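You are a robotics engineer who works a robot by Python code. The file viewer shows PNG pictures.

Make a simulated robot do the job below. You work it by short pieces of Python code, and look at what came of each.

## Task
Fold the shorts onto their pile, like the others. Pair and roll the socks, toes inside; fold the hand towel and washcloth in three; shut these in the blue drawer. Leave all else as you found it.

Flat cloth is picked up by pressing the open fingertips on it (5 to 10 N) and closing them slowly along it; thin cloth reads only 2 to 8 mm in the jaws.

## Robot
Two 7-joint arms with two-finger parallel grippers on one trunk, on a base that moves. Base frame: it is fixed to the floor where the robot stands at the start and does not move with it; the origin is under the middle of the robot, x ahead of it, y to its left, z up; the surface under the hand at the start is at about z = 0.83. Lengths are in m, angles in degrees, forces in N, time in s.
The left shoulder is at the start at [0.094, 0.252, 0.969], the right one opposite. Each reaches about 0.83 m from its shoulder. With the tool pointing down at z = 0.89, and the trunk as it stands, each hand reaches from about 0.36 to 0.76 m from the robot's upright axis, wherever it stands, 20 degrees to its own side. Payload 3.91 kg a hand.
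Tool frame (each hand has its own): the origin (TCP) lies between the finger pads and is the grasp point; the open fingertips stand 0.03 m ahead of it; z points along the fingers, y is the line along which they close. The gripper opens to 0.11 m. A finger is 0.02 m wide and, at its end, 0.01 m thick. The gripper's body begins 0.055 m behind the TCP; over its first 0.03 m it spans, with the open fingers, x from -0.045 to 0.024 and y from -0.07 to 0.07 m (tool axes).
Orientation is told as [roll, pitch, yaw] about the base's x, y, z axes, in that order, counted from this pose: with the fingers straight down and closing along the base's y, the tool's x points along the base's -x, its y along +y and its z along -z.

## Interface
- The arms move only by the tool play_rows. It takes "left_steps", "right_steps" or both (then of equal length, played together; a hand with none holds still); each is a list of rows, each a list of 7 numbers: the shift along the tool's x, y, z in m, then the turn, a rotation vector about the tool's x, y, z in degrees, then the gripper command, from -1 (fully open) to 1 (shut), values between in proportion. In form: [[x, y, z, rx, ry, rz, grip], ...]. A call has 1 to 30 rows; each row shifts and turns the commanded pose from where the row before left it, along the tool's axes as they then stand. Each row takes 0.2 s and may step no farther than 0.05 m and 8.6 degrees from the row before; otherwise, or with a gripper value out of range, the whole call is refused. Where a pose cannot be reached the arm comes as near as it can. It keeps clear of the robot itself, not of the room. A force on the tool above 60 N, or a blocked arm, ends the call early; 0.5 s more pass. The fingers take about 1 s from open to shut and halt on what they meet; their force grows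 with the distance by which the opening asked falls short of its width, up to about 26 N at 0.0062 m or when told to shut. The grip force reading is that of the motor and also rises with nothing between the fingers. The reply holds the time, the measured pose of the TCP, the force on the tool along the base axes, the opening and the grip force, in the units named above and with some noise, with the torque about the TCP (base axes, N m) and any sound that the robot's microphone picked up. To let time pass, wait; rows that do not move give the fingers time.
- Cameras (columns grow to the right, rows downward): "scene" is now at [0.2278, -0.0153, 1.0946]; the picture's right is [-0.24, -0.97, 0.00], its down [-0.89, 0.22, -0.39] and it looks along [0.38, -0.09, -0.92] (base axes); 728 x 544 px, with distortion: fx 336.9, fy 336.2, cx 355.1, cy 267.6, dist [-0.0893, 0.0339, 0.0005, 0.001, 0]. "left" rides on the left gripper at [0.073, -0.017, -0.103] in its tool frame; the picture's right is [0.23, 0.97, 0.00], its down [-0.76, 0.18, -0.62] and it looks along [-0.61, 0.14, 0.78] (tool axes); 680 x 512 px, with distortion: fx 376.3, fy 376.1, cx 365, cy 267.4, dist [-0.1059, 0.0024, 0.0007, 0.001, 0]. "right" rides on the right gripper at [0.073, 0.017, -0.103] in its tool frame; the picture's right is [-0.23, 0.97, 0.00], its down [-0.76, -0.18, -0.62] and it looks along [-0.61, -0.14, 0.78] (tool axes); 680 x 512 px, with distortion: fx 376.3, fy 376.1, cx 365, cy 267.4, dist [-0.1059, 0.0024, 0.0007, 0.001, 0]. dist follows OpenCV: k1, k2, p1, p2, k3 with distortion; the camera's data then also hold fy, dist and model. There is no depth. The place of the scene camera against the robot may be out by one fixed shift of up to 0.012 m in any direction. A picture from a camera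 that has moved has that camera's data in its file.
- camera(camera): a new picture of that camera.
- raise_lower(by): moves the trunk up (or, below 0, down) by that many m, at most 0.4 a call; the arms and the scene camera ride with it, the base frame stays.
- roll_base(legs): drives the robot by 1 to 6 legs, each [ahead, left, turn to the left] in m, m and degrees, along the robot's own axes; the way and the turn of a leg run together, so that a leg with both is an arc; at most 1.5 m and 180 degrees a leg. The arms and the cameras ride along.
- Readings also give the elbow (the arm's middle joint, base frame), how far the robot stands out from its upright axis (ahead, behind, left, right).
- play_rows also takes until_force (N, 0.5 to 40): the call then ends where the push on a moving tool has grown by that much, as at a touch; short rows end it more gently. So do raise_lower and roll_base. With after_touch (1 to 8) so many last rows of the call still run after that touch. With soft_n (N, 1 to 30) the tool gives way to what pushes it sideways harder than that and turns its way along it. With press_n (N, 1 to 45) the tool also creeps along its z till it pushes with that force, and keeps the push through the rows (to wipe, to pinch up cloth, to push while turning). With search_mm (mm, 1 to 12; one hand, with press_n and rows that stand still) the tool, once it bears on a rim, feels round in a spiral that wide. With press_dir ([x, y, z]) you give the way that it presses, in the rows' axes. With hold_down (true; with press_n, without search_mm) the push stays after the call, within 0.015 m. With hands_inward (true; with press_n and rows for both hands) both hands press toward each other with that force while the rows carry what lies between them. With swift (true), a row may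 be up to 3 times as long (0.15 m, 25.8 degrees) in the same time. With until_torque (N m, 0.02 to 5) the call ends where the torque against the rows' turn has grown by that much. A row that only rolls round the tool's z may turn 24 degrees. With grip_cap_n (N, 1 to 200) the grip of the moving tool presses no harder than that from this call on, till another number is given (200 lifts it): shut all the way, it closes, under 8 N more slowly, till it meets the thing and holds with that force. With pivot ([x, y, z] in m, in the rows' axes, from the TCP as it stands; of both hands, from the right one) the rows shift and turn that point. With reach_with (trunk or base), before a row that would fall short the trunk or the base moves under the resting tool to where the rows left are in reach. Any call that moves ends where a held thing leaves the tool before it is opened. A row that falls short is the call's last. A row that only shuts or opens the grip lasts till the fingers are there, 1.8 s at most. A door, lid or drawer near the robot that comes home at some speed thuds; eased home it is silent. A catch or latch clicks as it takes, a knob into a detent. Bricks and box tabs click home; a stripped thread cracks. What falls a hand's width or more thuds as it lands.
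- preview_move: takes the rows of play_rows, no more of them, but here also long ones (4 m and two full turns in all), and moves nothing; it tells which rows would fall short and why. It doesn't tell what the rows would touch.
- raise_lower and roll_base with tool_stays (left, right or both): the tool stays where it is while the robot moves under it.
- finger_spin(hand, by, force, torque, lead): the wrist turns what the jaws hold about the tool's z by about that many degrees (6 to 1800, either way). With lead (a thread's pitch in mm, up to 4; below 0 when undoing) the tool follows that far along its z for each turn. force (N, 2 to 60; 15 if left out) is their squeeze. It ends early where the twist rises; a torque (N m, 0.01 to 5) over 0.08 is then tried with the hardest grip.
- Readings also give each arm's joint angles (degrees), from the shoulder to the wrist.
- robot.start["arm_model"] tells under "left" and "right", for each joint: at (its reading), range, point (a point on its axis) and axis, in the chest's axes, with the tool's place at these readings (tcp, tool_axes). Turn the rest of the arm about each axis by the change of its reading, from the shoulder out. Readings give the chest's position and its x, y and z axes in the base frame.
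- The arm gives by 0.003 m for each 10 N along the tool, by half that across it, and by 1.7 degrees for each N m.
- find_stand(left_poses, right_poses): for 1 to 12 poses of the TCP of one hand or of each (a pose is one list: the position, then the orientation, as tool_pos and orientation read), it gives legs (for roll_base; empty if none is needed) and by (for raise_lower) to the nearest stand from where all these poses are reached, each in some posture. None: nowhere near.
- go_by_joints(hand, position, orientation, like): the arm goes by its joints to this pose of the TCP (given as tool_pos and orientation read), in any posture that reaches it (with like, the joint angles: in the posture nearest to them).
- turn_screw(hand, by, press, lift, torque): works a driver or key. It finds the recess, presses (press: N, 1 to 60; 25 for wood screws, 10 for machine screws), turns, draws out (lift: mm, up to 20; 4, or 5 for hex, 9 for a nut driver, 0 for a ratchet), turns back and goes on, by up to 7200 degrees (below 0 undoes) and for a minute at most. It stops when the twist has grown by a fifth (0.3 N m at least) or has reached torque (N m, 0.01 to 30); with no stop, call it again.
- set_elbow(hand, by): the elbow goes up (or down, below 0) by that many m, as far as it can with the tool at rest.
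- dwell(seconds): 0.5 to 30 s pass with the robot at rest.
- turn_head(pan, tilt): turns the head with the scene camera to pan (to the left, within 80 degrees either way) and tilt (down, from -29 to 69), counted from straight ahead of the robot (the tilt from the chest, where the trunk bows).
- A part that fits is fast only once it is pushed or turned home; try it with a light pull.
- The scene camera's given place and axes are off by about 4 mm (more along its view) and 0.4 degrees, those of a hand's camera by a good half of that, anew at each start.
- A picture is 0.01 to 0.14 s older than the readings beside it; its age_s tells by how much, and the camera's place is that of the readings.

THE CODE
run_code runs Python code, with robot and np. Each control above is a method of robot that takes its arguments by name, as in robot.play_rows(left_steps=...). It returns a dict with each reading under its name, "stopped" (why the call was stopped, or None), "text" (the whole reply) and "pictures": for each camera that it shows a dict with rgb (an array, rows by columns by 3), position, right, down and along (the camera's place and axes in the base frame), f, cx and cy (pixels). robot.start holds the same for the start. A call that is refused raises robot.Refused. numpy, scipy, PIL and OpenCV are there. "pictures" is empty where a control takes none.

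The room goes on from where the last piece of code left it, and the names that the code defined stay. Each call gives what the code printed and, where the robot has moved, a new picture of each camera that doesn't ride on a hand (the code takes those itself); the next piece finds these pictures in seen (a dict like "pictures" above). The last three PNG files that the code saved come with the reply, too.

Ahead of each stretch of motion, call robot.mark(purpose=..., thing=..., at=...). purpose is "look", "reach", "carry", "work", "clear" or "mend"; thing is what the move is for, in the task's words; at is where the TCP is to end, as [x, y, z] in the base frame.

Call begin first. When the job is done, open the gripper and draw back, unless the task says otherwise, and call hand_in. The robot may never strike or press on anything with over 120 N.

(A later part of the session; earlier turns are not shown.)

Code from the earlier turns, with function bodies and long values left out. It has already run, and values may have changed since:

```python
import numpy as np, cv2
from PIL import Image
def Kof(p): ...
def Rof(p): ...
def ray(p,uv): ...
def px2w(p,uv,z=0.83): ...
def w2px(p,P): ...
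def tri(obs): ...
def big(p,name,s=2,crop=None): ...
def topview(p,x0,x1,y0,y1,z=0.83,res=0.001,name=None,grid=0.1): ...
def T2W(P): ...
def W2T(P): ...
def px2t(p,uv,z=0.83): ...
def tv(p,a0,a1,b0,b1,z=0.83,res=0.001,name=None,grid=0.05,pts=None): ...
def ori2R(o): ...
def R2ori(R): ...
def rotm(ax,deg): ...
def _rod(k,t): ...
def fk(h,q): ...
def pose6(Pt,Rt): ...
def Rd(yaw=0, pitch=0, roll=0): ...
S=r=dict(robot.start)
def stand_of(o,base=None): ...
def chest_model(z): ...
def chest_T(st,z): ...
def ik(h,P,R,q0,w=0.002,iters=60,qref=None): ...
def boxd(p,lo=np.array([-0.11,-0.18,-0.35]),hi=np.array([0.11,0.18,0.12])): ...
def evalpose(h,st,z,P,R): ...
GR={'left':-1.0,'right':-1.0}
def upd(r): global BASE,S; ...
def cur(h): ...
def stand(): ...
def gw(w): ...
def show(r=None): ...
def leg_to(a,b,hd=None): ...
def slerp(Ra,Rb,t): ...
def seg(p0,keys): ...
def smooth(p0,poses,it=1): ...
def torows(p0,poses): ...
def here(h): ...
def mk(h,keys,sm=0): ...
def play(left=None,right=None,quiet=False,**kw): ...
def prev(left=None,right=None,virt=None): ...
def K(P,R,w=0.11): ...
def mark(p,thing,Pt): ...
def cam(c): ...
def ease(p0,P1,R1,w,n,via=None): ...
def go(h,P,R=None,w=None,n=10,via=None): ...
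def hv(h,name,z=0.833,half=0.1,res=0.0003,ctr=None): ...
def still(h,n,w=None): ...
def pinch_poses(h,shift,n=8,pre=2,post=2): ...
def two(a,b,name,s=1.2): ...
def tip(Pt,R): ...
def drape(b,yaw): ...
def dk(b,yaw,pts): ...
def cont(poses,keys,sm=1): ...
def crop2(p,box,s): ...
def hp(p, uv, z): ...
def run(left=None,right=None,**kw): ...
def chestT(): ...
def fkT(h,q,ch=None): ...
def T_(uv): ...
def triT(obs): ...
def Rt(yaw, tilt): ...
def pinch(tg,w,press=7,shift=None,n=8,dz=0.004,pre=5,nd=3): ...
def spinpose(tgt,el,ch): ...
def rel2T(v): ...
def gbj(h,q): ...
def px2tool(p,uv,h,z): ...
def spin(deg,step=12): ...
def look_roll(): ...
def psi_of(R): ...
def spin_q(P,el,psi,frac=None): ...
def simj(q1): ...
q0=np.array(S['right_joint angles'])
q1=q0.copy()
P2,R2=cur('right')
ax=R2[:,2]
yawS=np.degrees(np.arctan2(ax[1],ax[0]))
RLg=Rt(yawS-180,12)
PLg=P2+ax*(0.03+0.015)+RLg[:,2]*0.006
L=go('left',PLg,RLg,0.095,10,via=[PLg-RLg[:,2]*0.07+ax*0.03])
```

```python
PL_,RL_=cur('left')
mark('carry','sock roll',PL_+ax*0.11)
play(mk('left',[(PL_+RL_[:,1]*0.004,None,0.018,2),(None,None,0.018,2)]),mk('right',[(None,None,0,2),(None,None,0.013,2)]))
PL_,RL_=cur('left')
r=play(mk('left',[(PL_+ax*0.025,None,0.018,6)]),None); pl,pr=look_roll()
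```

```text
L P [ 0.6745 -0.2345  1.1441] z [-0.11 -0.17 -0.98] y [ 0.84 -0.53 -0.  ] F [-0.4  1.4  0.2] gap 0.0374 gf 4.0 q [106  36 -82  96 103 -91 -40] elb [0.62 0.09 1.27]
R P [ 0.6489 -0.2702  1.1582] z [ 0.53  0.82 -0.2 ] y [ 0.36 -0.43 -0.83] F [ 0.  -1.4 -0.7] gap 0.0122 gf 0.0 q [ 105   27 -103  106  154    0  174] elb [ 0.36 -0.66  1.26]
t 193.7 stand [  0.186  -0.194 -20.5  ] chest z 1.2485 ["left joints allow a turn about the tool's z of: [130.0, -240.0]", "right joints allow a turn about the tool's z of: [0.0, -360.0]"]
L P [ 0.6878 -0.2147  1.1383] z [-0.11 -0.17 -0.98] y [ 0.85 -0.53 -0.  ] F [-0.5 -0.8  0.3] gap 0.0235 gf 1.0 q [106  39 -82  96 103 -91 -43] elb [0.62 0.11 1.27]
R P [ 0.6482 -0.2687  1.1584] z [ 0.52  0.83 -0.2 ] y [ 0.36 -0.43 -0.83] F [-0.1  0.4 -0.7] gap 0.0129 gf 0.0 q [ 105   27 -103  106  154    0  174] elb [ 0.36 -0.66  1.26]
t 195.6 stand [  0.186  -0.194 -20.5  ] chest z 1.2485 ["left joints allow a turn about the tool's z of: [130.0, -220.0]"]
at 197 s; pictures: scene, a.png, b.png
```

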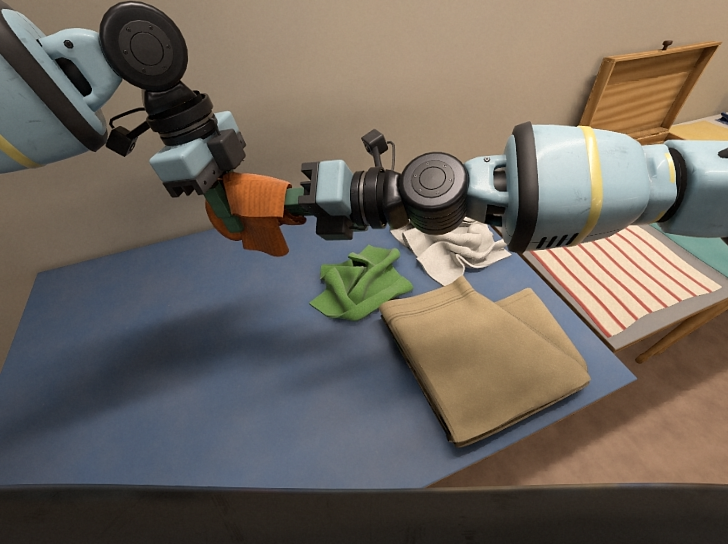

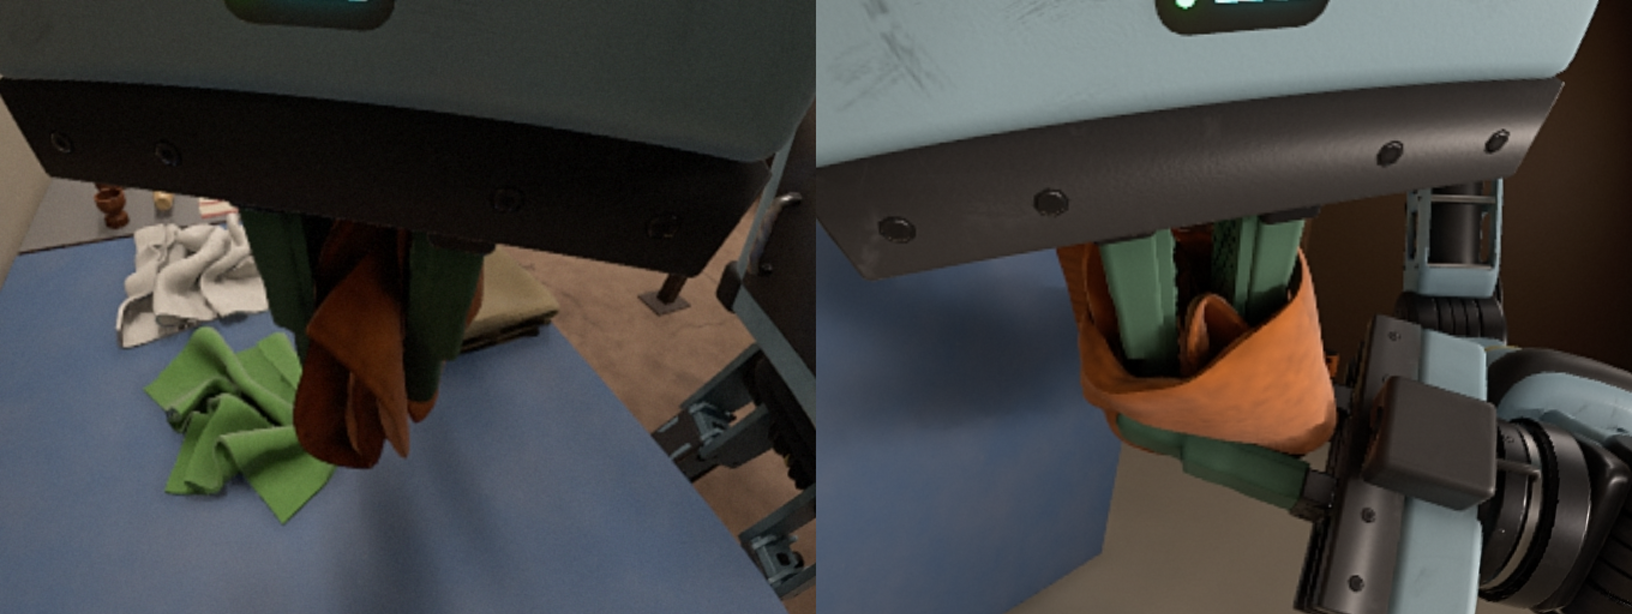

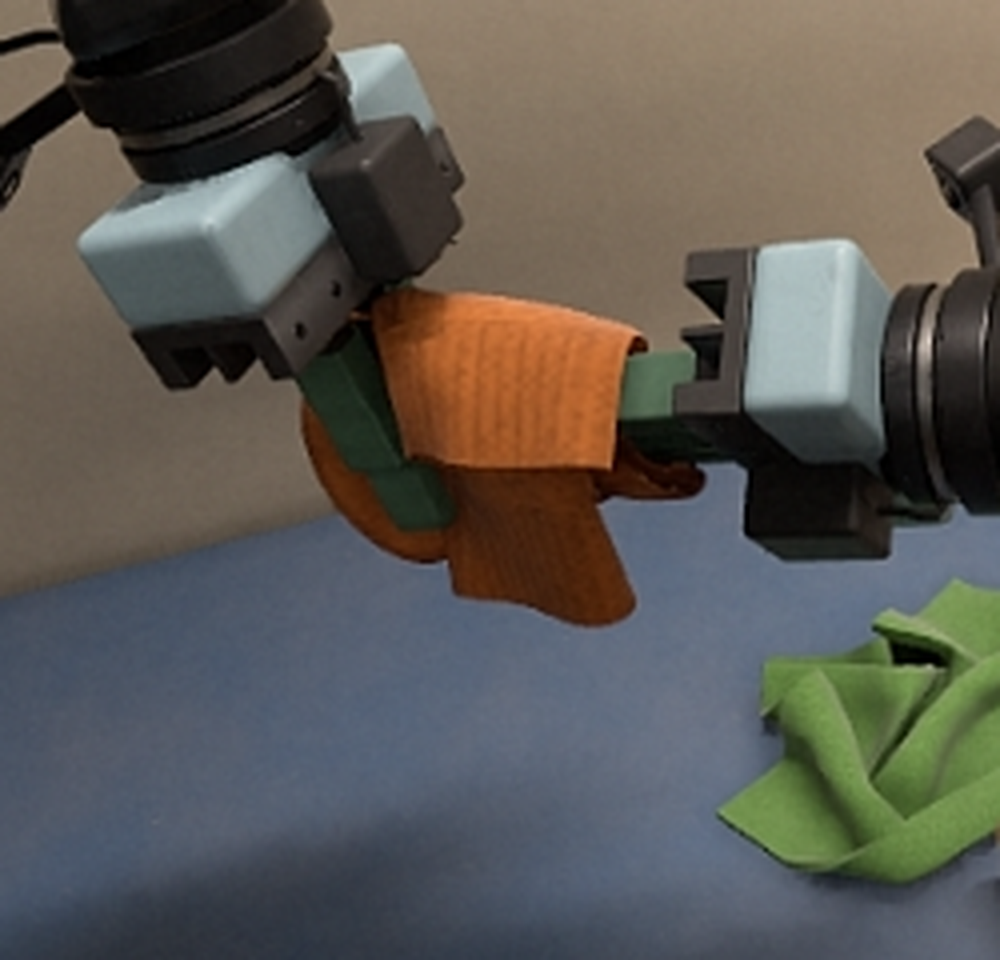

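```python
PL_,RL_=cur('left')
mark('mend','sock roll',PL_-ax*0.018)
play(mk('left',[(None,None,0.042,2),(PL_-ax*0.018,None,0.042,3)]),None,grip_cap_n=14,quiet=True)
r=play(mk('left',[(None,None,0.0,4),(None,None,0,1)]),None,grip_cap_n=14); pl,pr=look_roll()
```

```text
L P [ 0.6785 -0.2291  1.1419] z [-0.11 -0.17 -0.98] y [ 0.84 -0.54 -0.  ] F [0.8 3.4 0. ] gap 0.0204 gf 12.8 q [106  37 -83  96 103 -91 -41] elb [0.62 0.1  1.27]
R P [ 0.6482 -0.2696  1.1583] z [ 0.53  0.83 -0.2 ] y [ 0.36 -0.43 -0.83] F [-0.8 -3.7 -0.4] gap 0.0126 gf 0.1 q [ 105   27 -103  106  153    0  174] elb [ 0.36 -0.66  1.26]
t 201.9 stand [  0.186  -0.194 -20.5  ] chest z 1.2488 ["left joints allow a turn about the tool's z of: [130.0, -220.0]"]
at 204 s; pictures: scene, a.png, b.png
```

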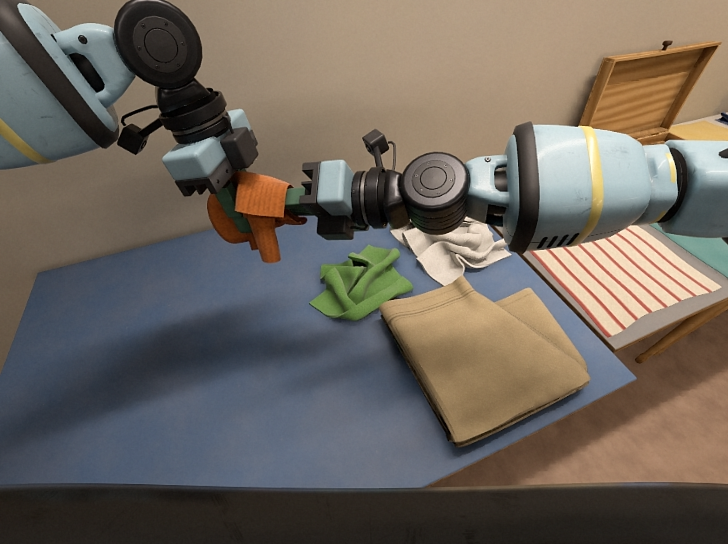

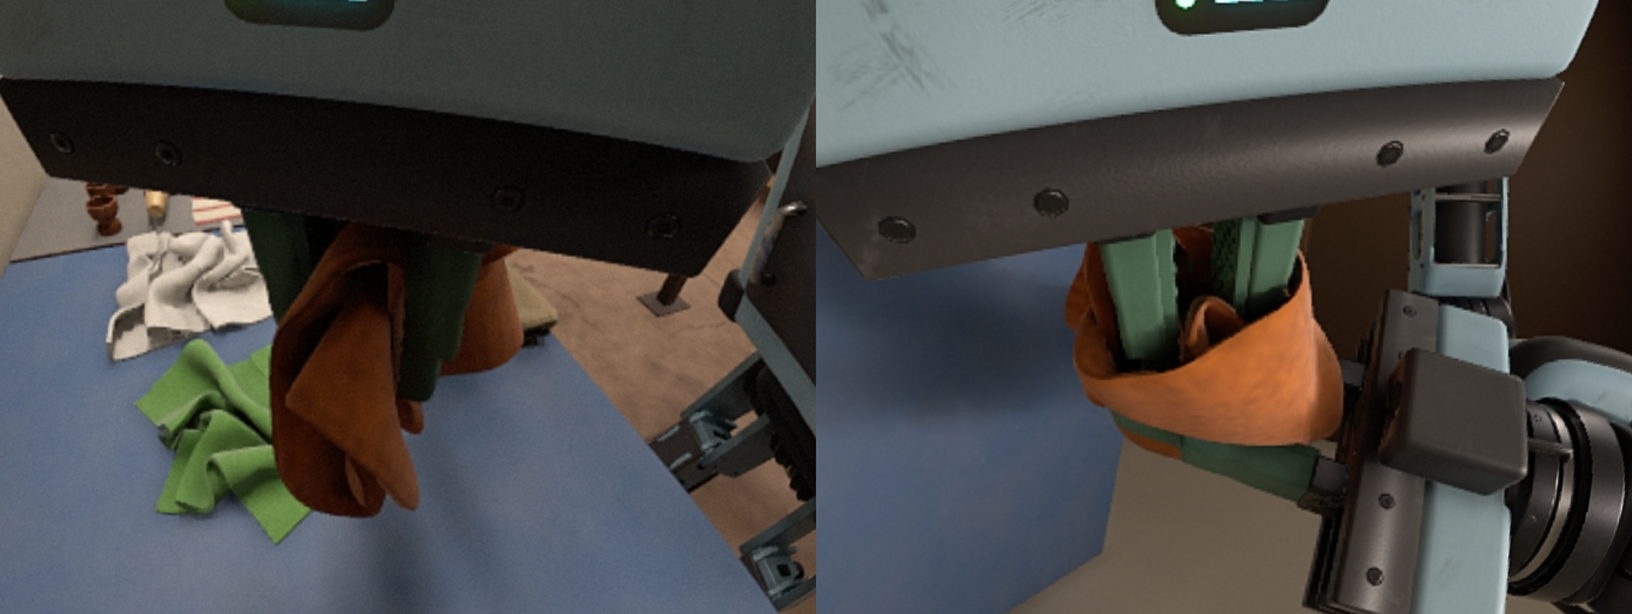

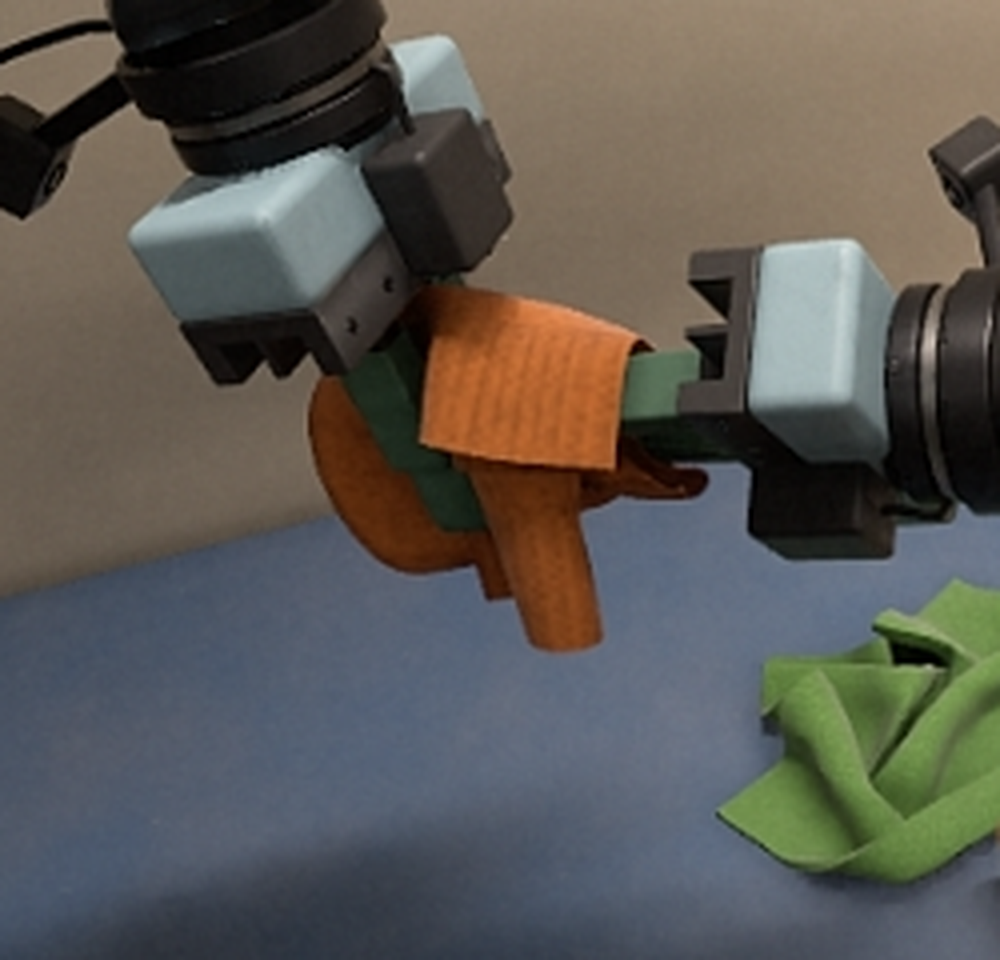

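```python
PL_,RL_=cur('left')
mark('carry','sock roll',PL_+ax*0.11)
r=play(mk('left',[(PL_+ax*0.03,None,0.0,6)]),mk('right',[(None,None,0.0165,1),(None,None,0.0165,5)])); pl,pr=look_roll()
```

```text
L P [ 0.6939 -0.2046  1.1364] z [-0.11 -0.18 -0.98] y [ 0.85 -0.53  0.  ] F [ 0.1 -0.4  0. ] gap 0.0163 gf 12.8 q [105  40 -82  96 103 -91 -44] elb [0.62 0.12 1.27]
R P [ 0.6485 -0.269   1.1582] z [ 0.53  0.83 -0.2 ] y [ 0.36 -0.43 -0.83] F [-0.4  0.1  0. ] gap 0.0167 gf 0.1 q [ 105   27 -103  106  154    0  174] elb [ 0.36 -0.66  1.26]
t 205.7 stand [  0.186  -0.194 -20.5  ] chest z 1.2488 ["left joints allow a turn about the tool's z of: [120.0, -220.0]", "right joints allow a turn about the tool's z of: [0.0, -360.0]"]
at 206 s; pictures: scene, a.png, b.png
```

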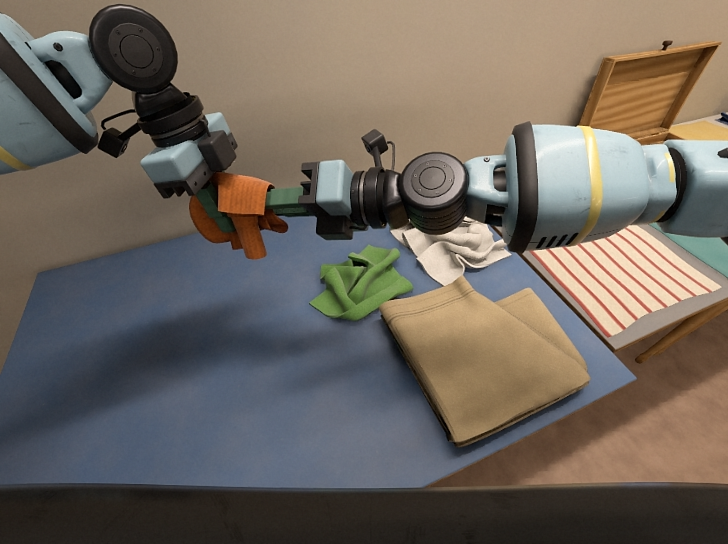

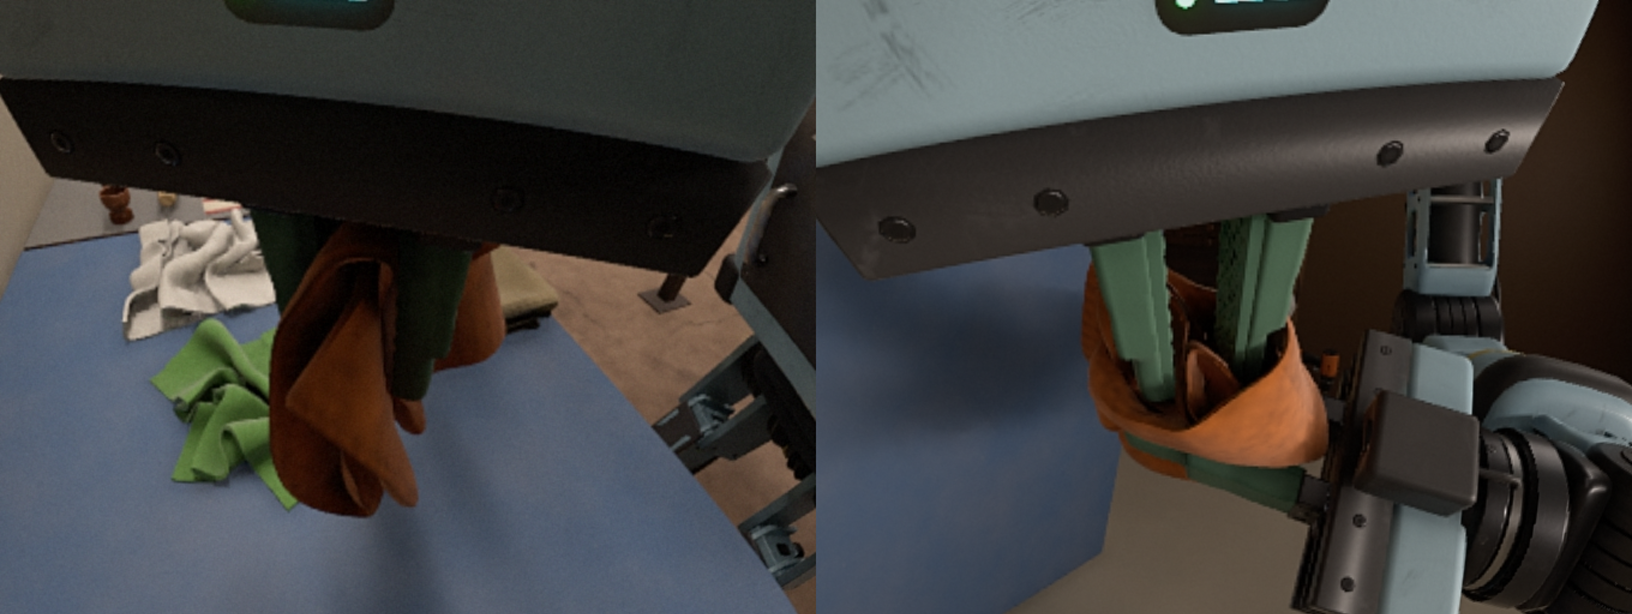

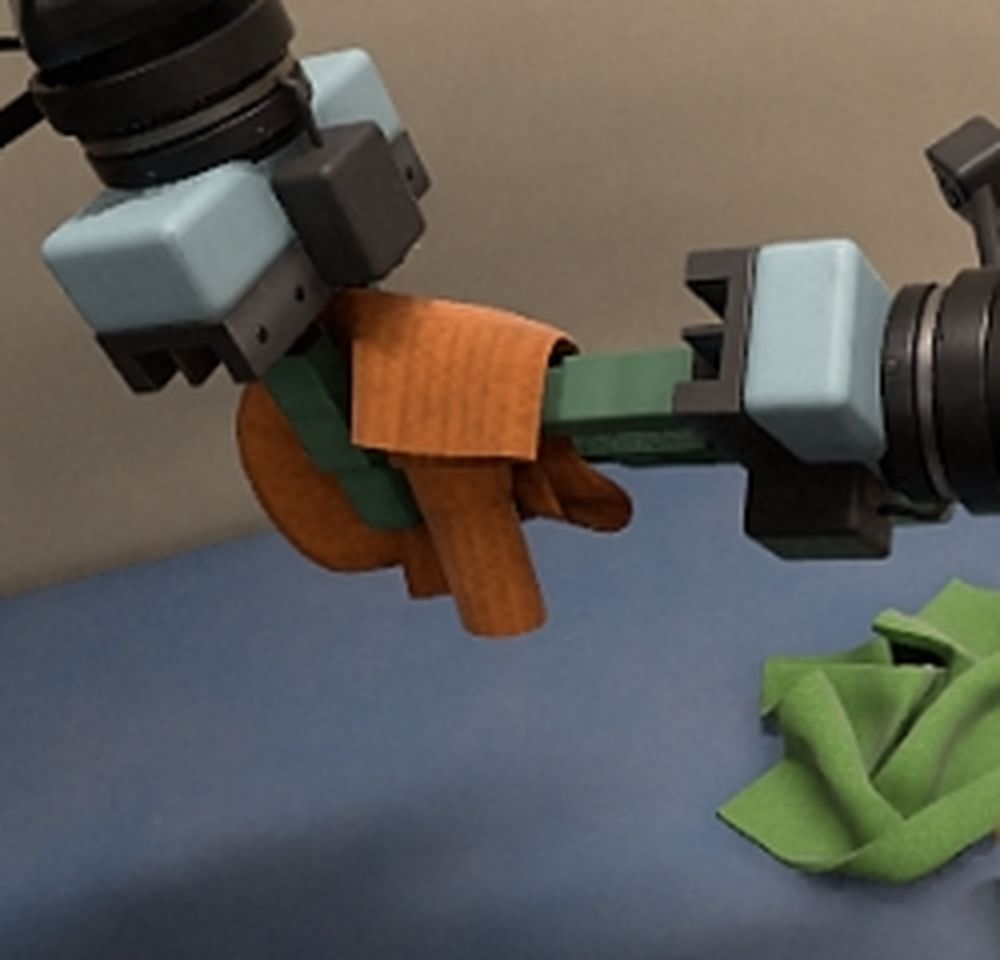

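```python
PL_,RL_=cur('left')
r=play(go('left',PL_+ax*0.065,None,0.0,8),None); pl,pr=look_roll()
Image.fromarray(crop2(pr,(180,180,500,480),3.5)).save('c.png')
```

```text
L P [ 0.7276 -0.1506  1.1233] z [-0.11 -0.18 -0.98] y [ 0.85 -0.53  0.  ] F [ 0.1 -0.2  0.1] gap 0.016 gf 12.4 q [104  47 -83  93 102 -92 -54] elb [0.61 0.15 1.26]
R P [ 0.6483 -0.2687  1.1584] z [ 0.53  0.83 -0.2 ] y [ 0.36 -0.43 -0.83] F [-0.1 -0.  -0.2] gap 0.0167 gf 0.0 q [ 105   27 -103  106  154    0  174] elb [ 0.36 -0.66  1.26]
t 207.7 stand [  0.186  -0.194 -20.5  ] chest z 1.2485 ["left joints allow a turn about the tool's z of: [120.0, -230.0]"]
at 210 s; pictures: scene, a.png, b.png, c.png
```

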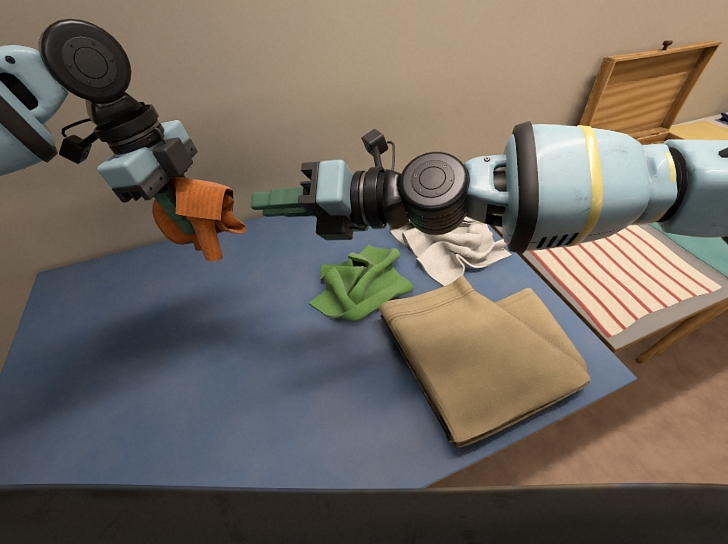

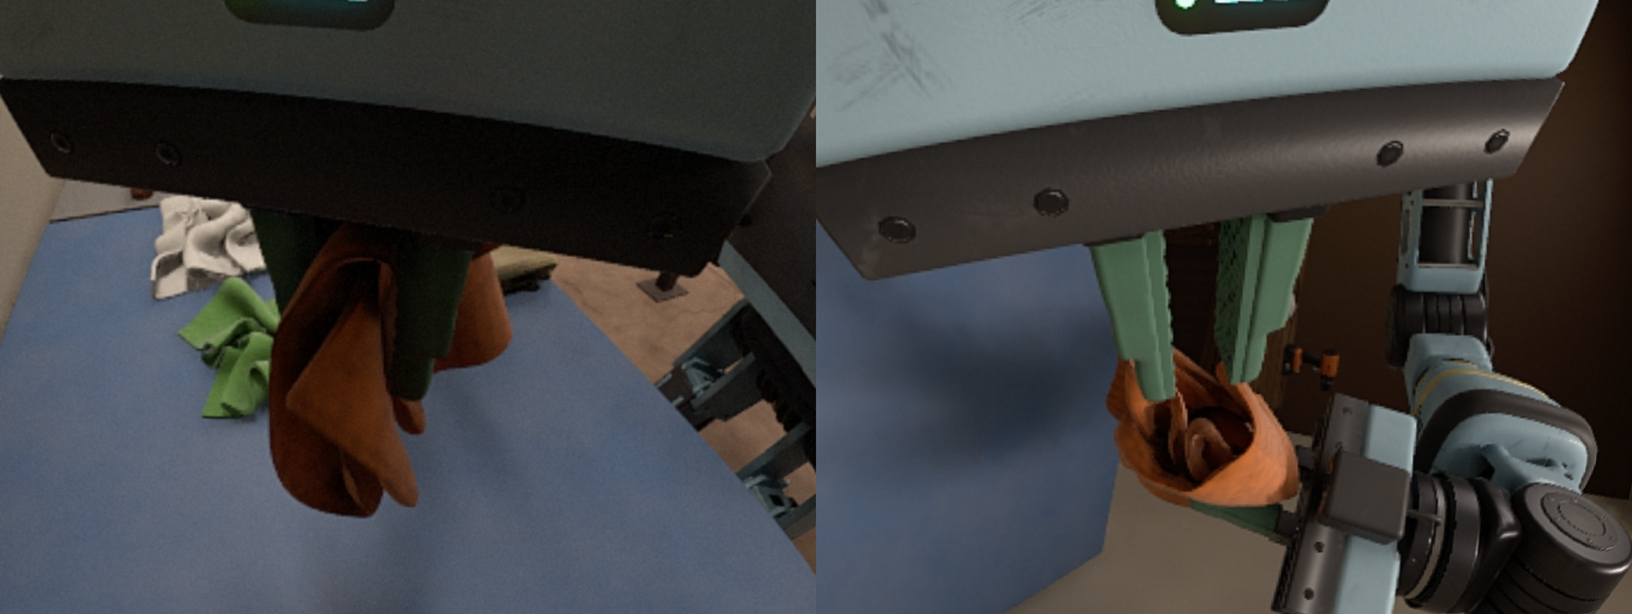

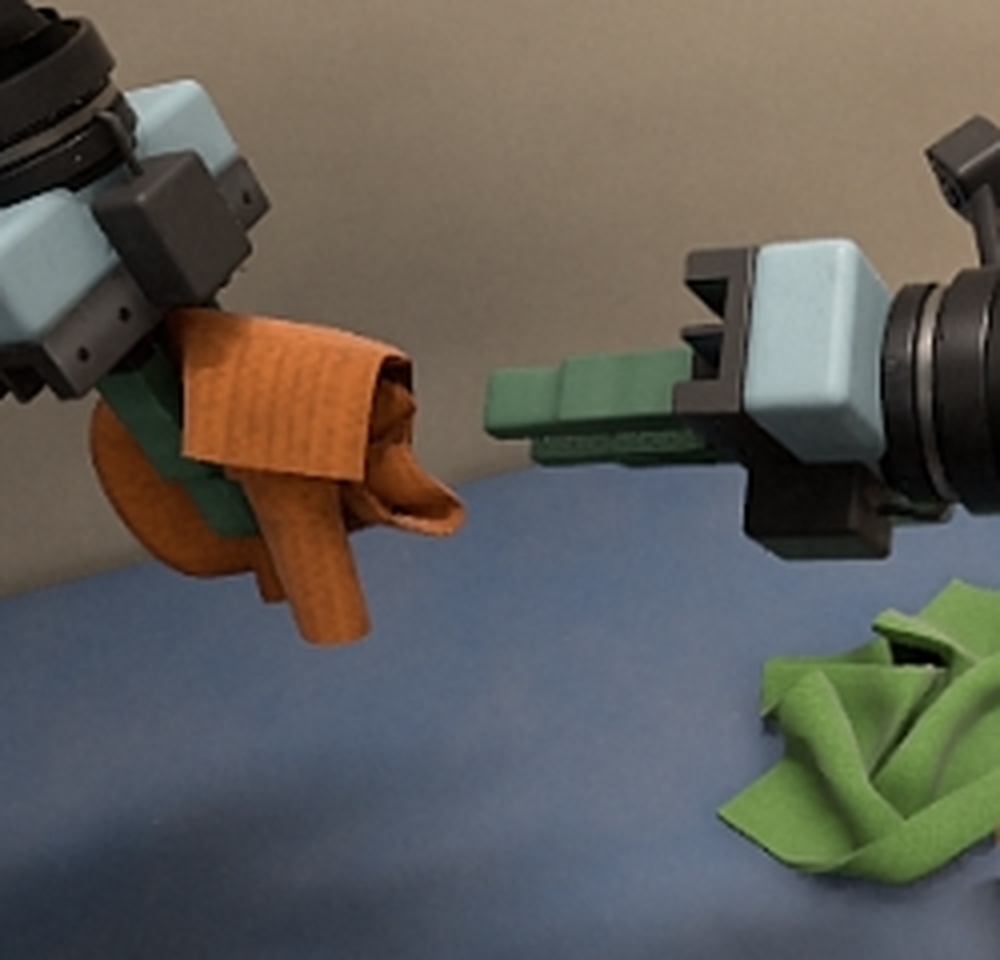

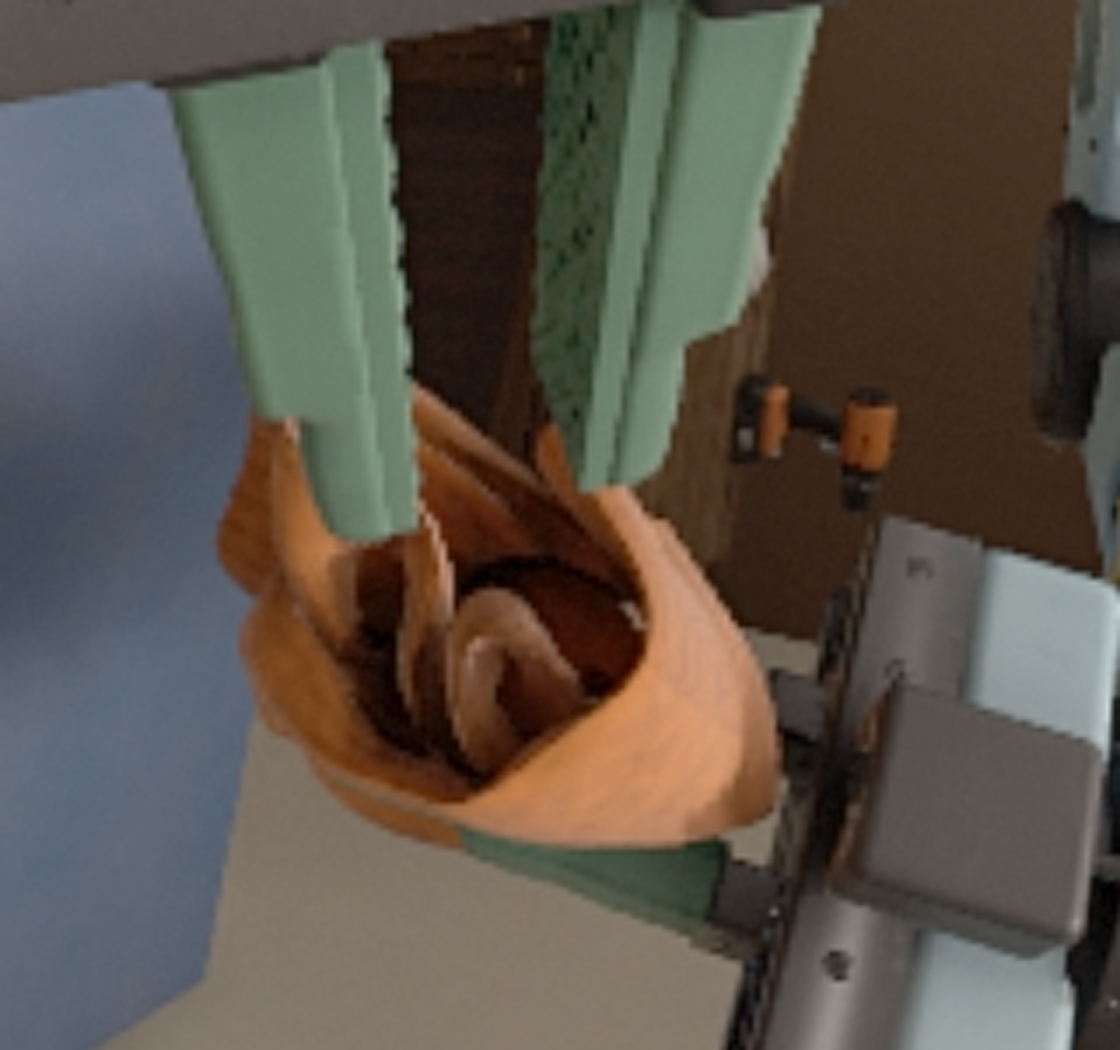

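```python
sc=cam('scene'); P2,R2=cur('right'); ax=R2[:,2]
side=np.cross(ax,[0,0,1.]); side/=np.linalg.norm(side); up=np.cross(side,ax)   # side: far side
Fr=np.array([ax,side,up]).T
def onplane(p,uv,off):
    o=W2T(p['position']); d=W2T(ray(p,uv)); t=((P2+side*off-o)@side)/(d@side); return (o+d*t[:,None]-P2)@Fr
pts=[(130+463/4,100+512/4),(130+385/4,100+520/4),(130+410/4,100+365/4),(130+410/4,100+450/4),(130+345/4,100+520/4)]
for off in (-0.02,0,0.015): print(off,'\n',onplane(sc,pts,off))
for off in (-0.02,-0.01,0,0.01):
    X=P2+Fr@onplane(sc,pts[:1],off)[0]; uv=w2px(pr,T2W(X))[0]; print(off,(np.array([679,511])-uv-180)*3.5)
print((cur('left')[0]-P2)@Fr)
big(sc,'b.png',9,crop=(150,160,290,275))
```

```text
-0.02 
 [[ 0.0464 -0.02   -0.017 ]
 [ 0.0777 -0.02   -0.0193]
 [ 0.0373 -0.02    0.0387]
 [ 0.0532 -0.02    0.0084]
 [ 0.0936 -0.02   -0.0187]]
0 
 [[ 0.0642 -0.     -0.0334]
 [ 0.0977 -0.     -0.0358]
 [ 0.0545  0.      0.0262]
 [ 0.0715  0.     -0.0062]
 [ 0.1146  0.     -0.0352]]
0.015 
 [[ 0.0775  0.015  -0.0457]
 [ 0.1127  0.015  -0.0482]
 [ 0.0674  0.015   0.0168]
 [ 0.0852  0.015  -0.0172]
 [ 0.1305  0.015  -0.0476]]
-0.02 [396.9757 330.6338]
-0.01 [318.3693 406.7164]
0 [242.7871 479.7876]
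0.01 [170.3689 549.7191]
[ 0.1464  0.0034 -0.0053]
at 213 s; pictures: b.png
```

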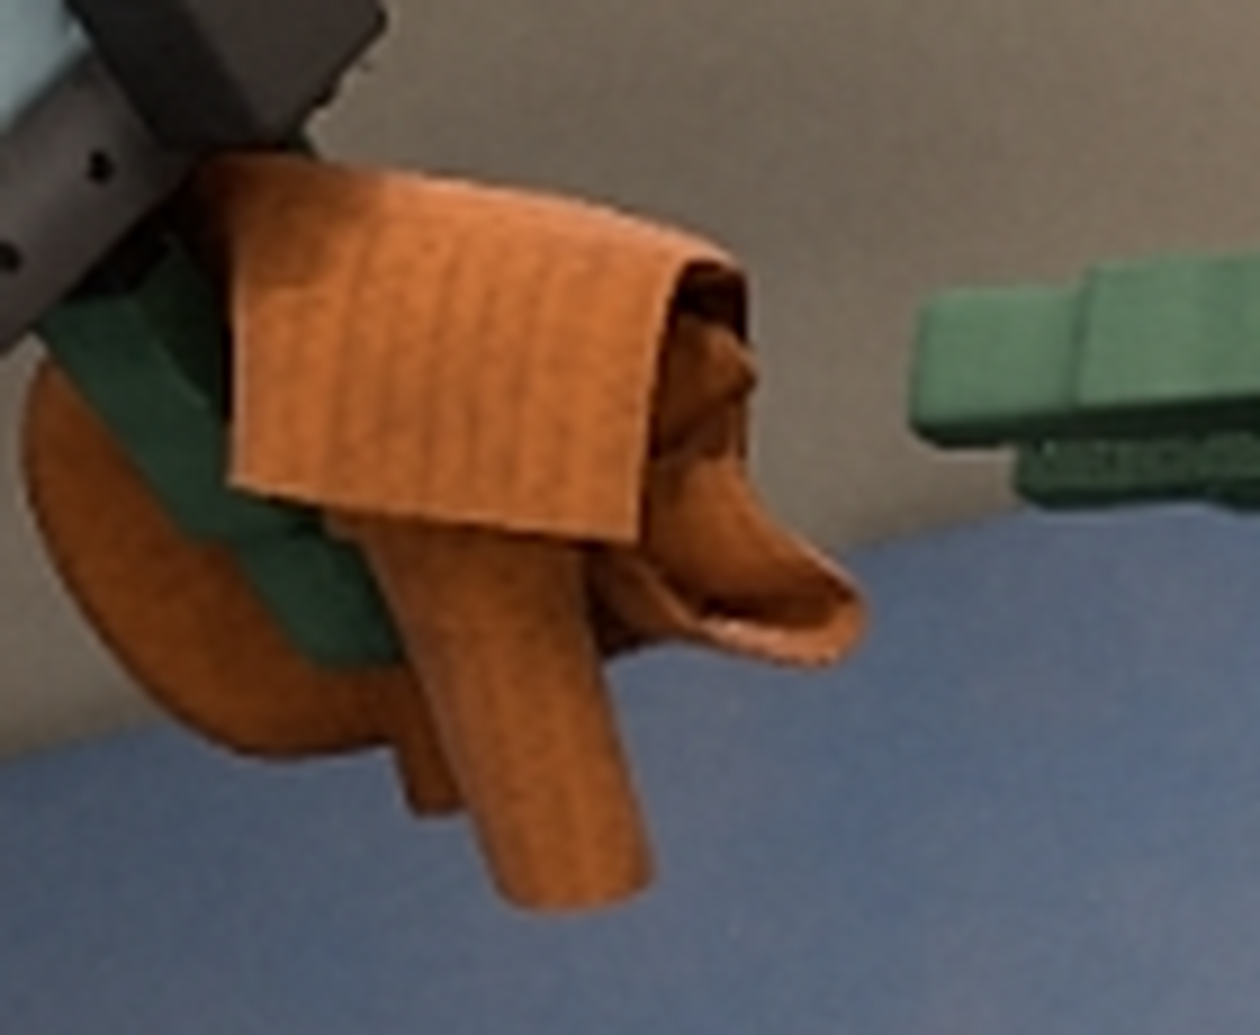

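```python
PL_,RL_=cur('left')
Rset=Rt(-100,0); sd=Rset[:,1].copy(); print(sd)
Pend=np.array([0.83,-0.09,0.869])
L=go('left',Pend+sd*0.04+[0,0,0.04],Rset,0,11)
L=cont(L,[(Pend+sd*0.012+[0,0,0.008],None,0,4),(Pend,None,0,2)])
mark('carry','sock roll',Pend)
run(L,None)
pl=cam('left'); Image.fromarray(crop2(pl,(100,160,560,512),2)).save('a.png')
big(cam('scene'),'b.png',7,crop=(110,190,290,340))
```

```text
[ 0.9848 -0.1736  0.    ]
L P [ 0.8307 -0.0896  0.8696] z [-0. -0. -1.] y [ 0.98 -0.18  0.  ] F [0.7 0.  2.6] gap 0.016 gf 12.6 q [ 85  37 -94  62  84 -71 -53] elb [0.61 0.1  1.16]
R P [ 0.648  -0.2689  1.1585] z [ 0.53  0.83 -0.2 ] y [ 0.36 -0.43 -0.83] F [-0.8 -0.3 -0.5] gap 0.0167 gf 0.1 q [ 106   27 -103  106  154    0  174] elb [ 0.36 -0.66  1.26]
t 217.0 stand [  0.186  -0.194 -20.5  ] chest z 1.2484 ["left joints allow a turn about the tool's z of: [120.0, -220.0]"]
at 217 s; pictures: scene, a.png, b.png
```

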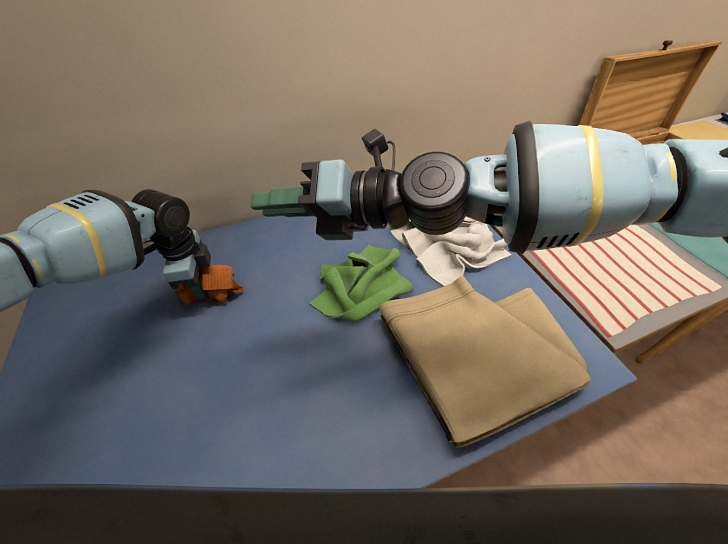

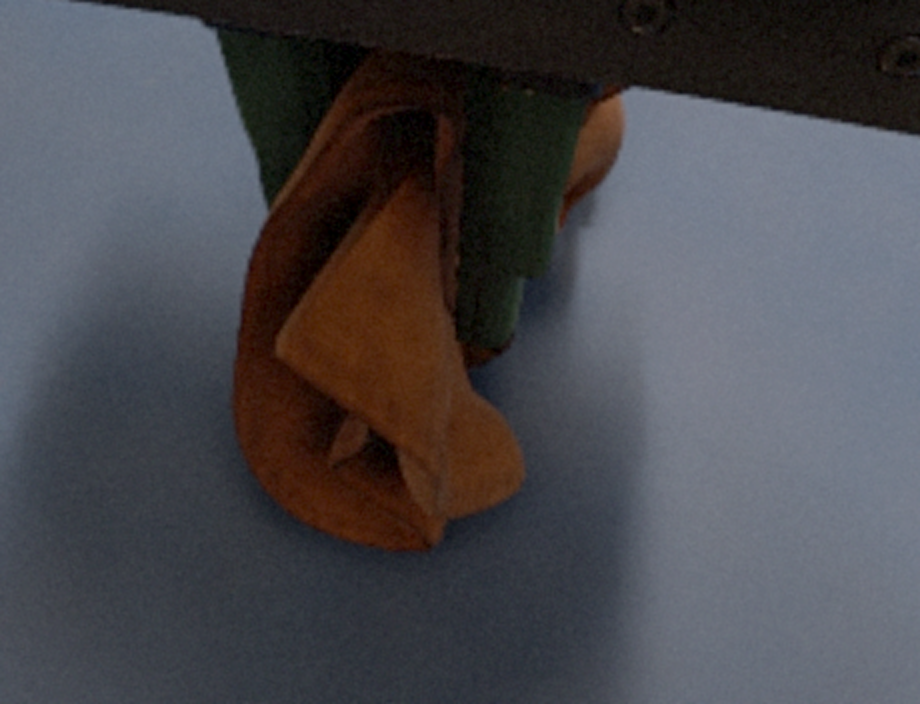

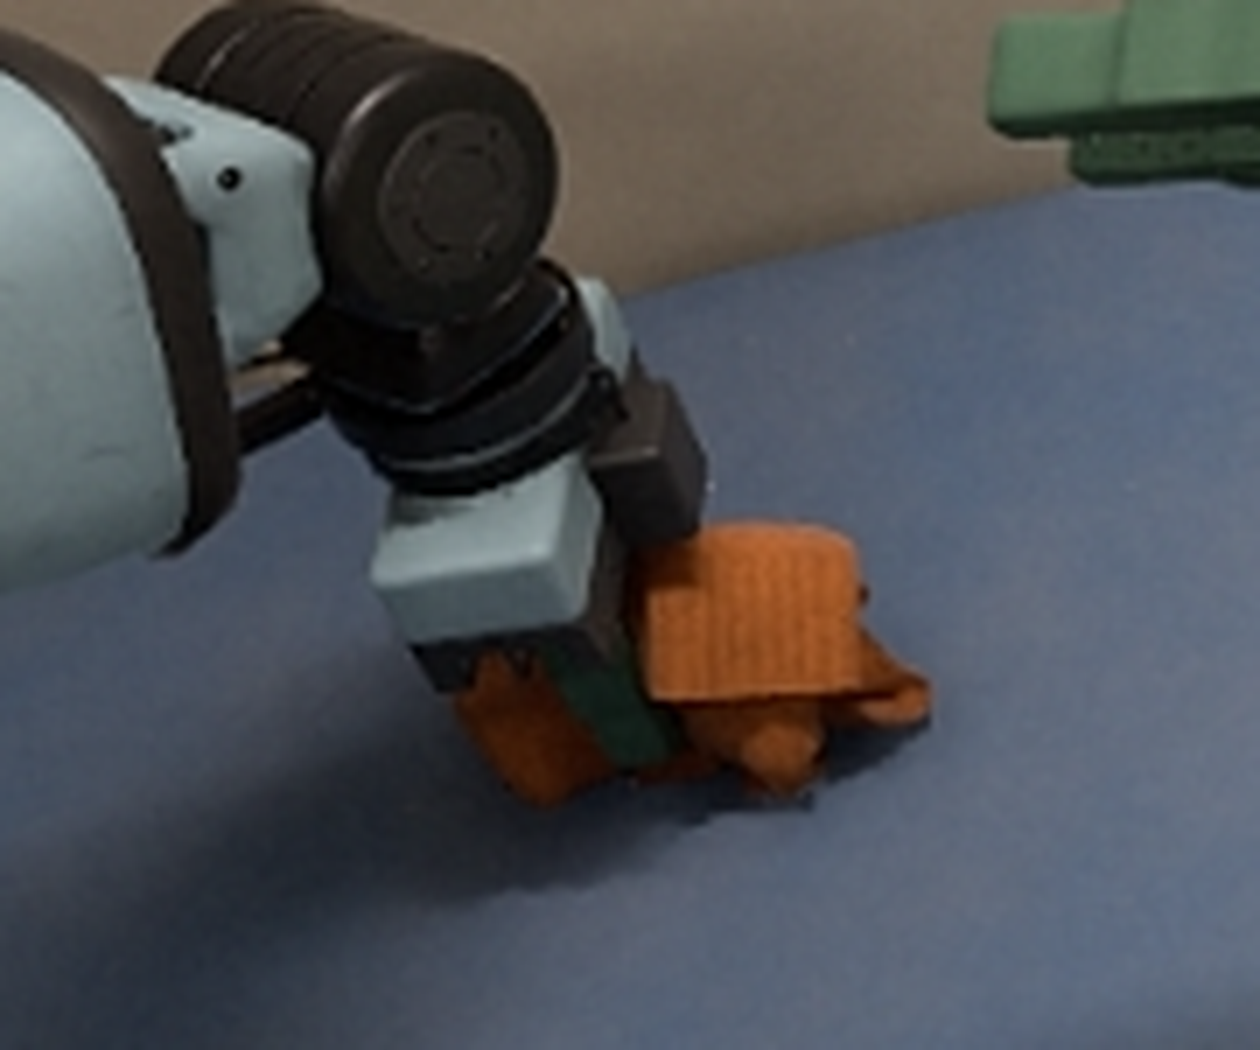

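```python
PL_,RL_=cur('left'); GR['left']=gw(0.014)
L=mk('left',[(PL_+[0,0,0.003],None,0.045,4),(PL_+RL_[:,0]*0.012+[0,0,0.015],None,0.065,3),(PL_+RL_[:,0]*0.03+[-0.01,0,0.11],None,0.065,5)],sm=1)
mark('clear','sock roll',L[-1][0])
run(L,None,grip_cap_n=200)
pl=cam('left'); Image.fromarray(crop2(pl,(160,180,520,480),3)).save('a.png')
sc=cam('scene'); big(sc,'b.png',9,crop=(140,230,280,330))
```

```text
L P [ 0.8255 -0.0605  0.9786] z [ 0.  0. -1.] y [ 0.98 -0.18  0.  ] F [ 0.  -0.2  0. ] gap 0.0653 gf 0.0 q [ 94  46 -92  75  87 -82 -50] elb [0.61 0.15 1.21]
R P [ 0.6481 -0.2689  1.1584] z [ 0.53  0.83 -0.2 ] y [ 0.36 -0.43 -0.83] F [-0.5  0.1 -0.2] gap 0.0167 gf 0.0 q [ 106   27 -103  106  154    0  174] elb [ 0.36 -0.66  1.26]
t 221.1 stand [  0.186  -0.194 -20.5  ] chest z 1.2482 ["left joints allow a turn about the tool's z of: [120.0, -220.0]"]
at 221 s; pictures: scene, a.png, b.png
```

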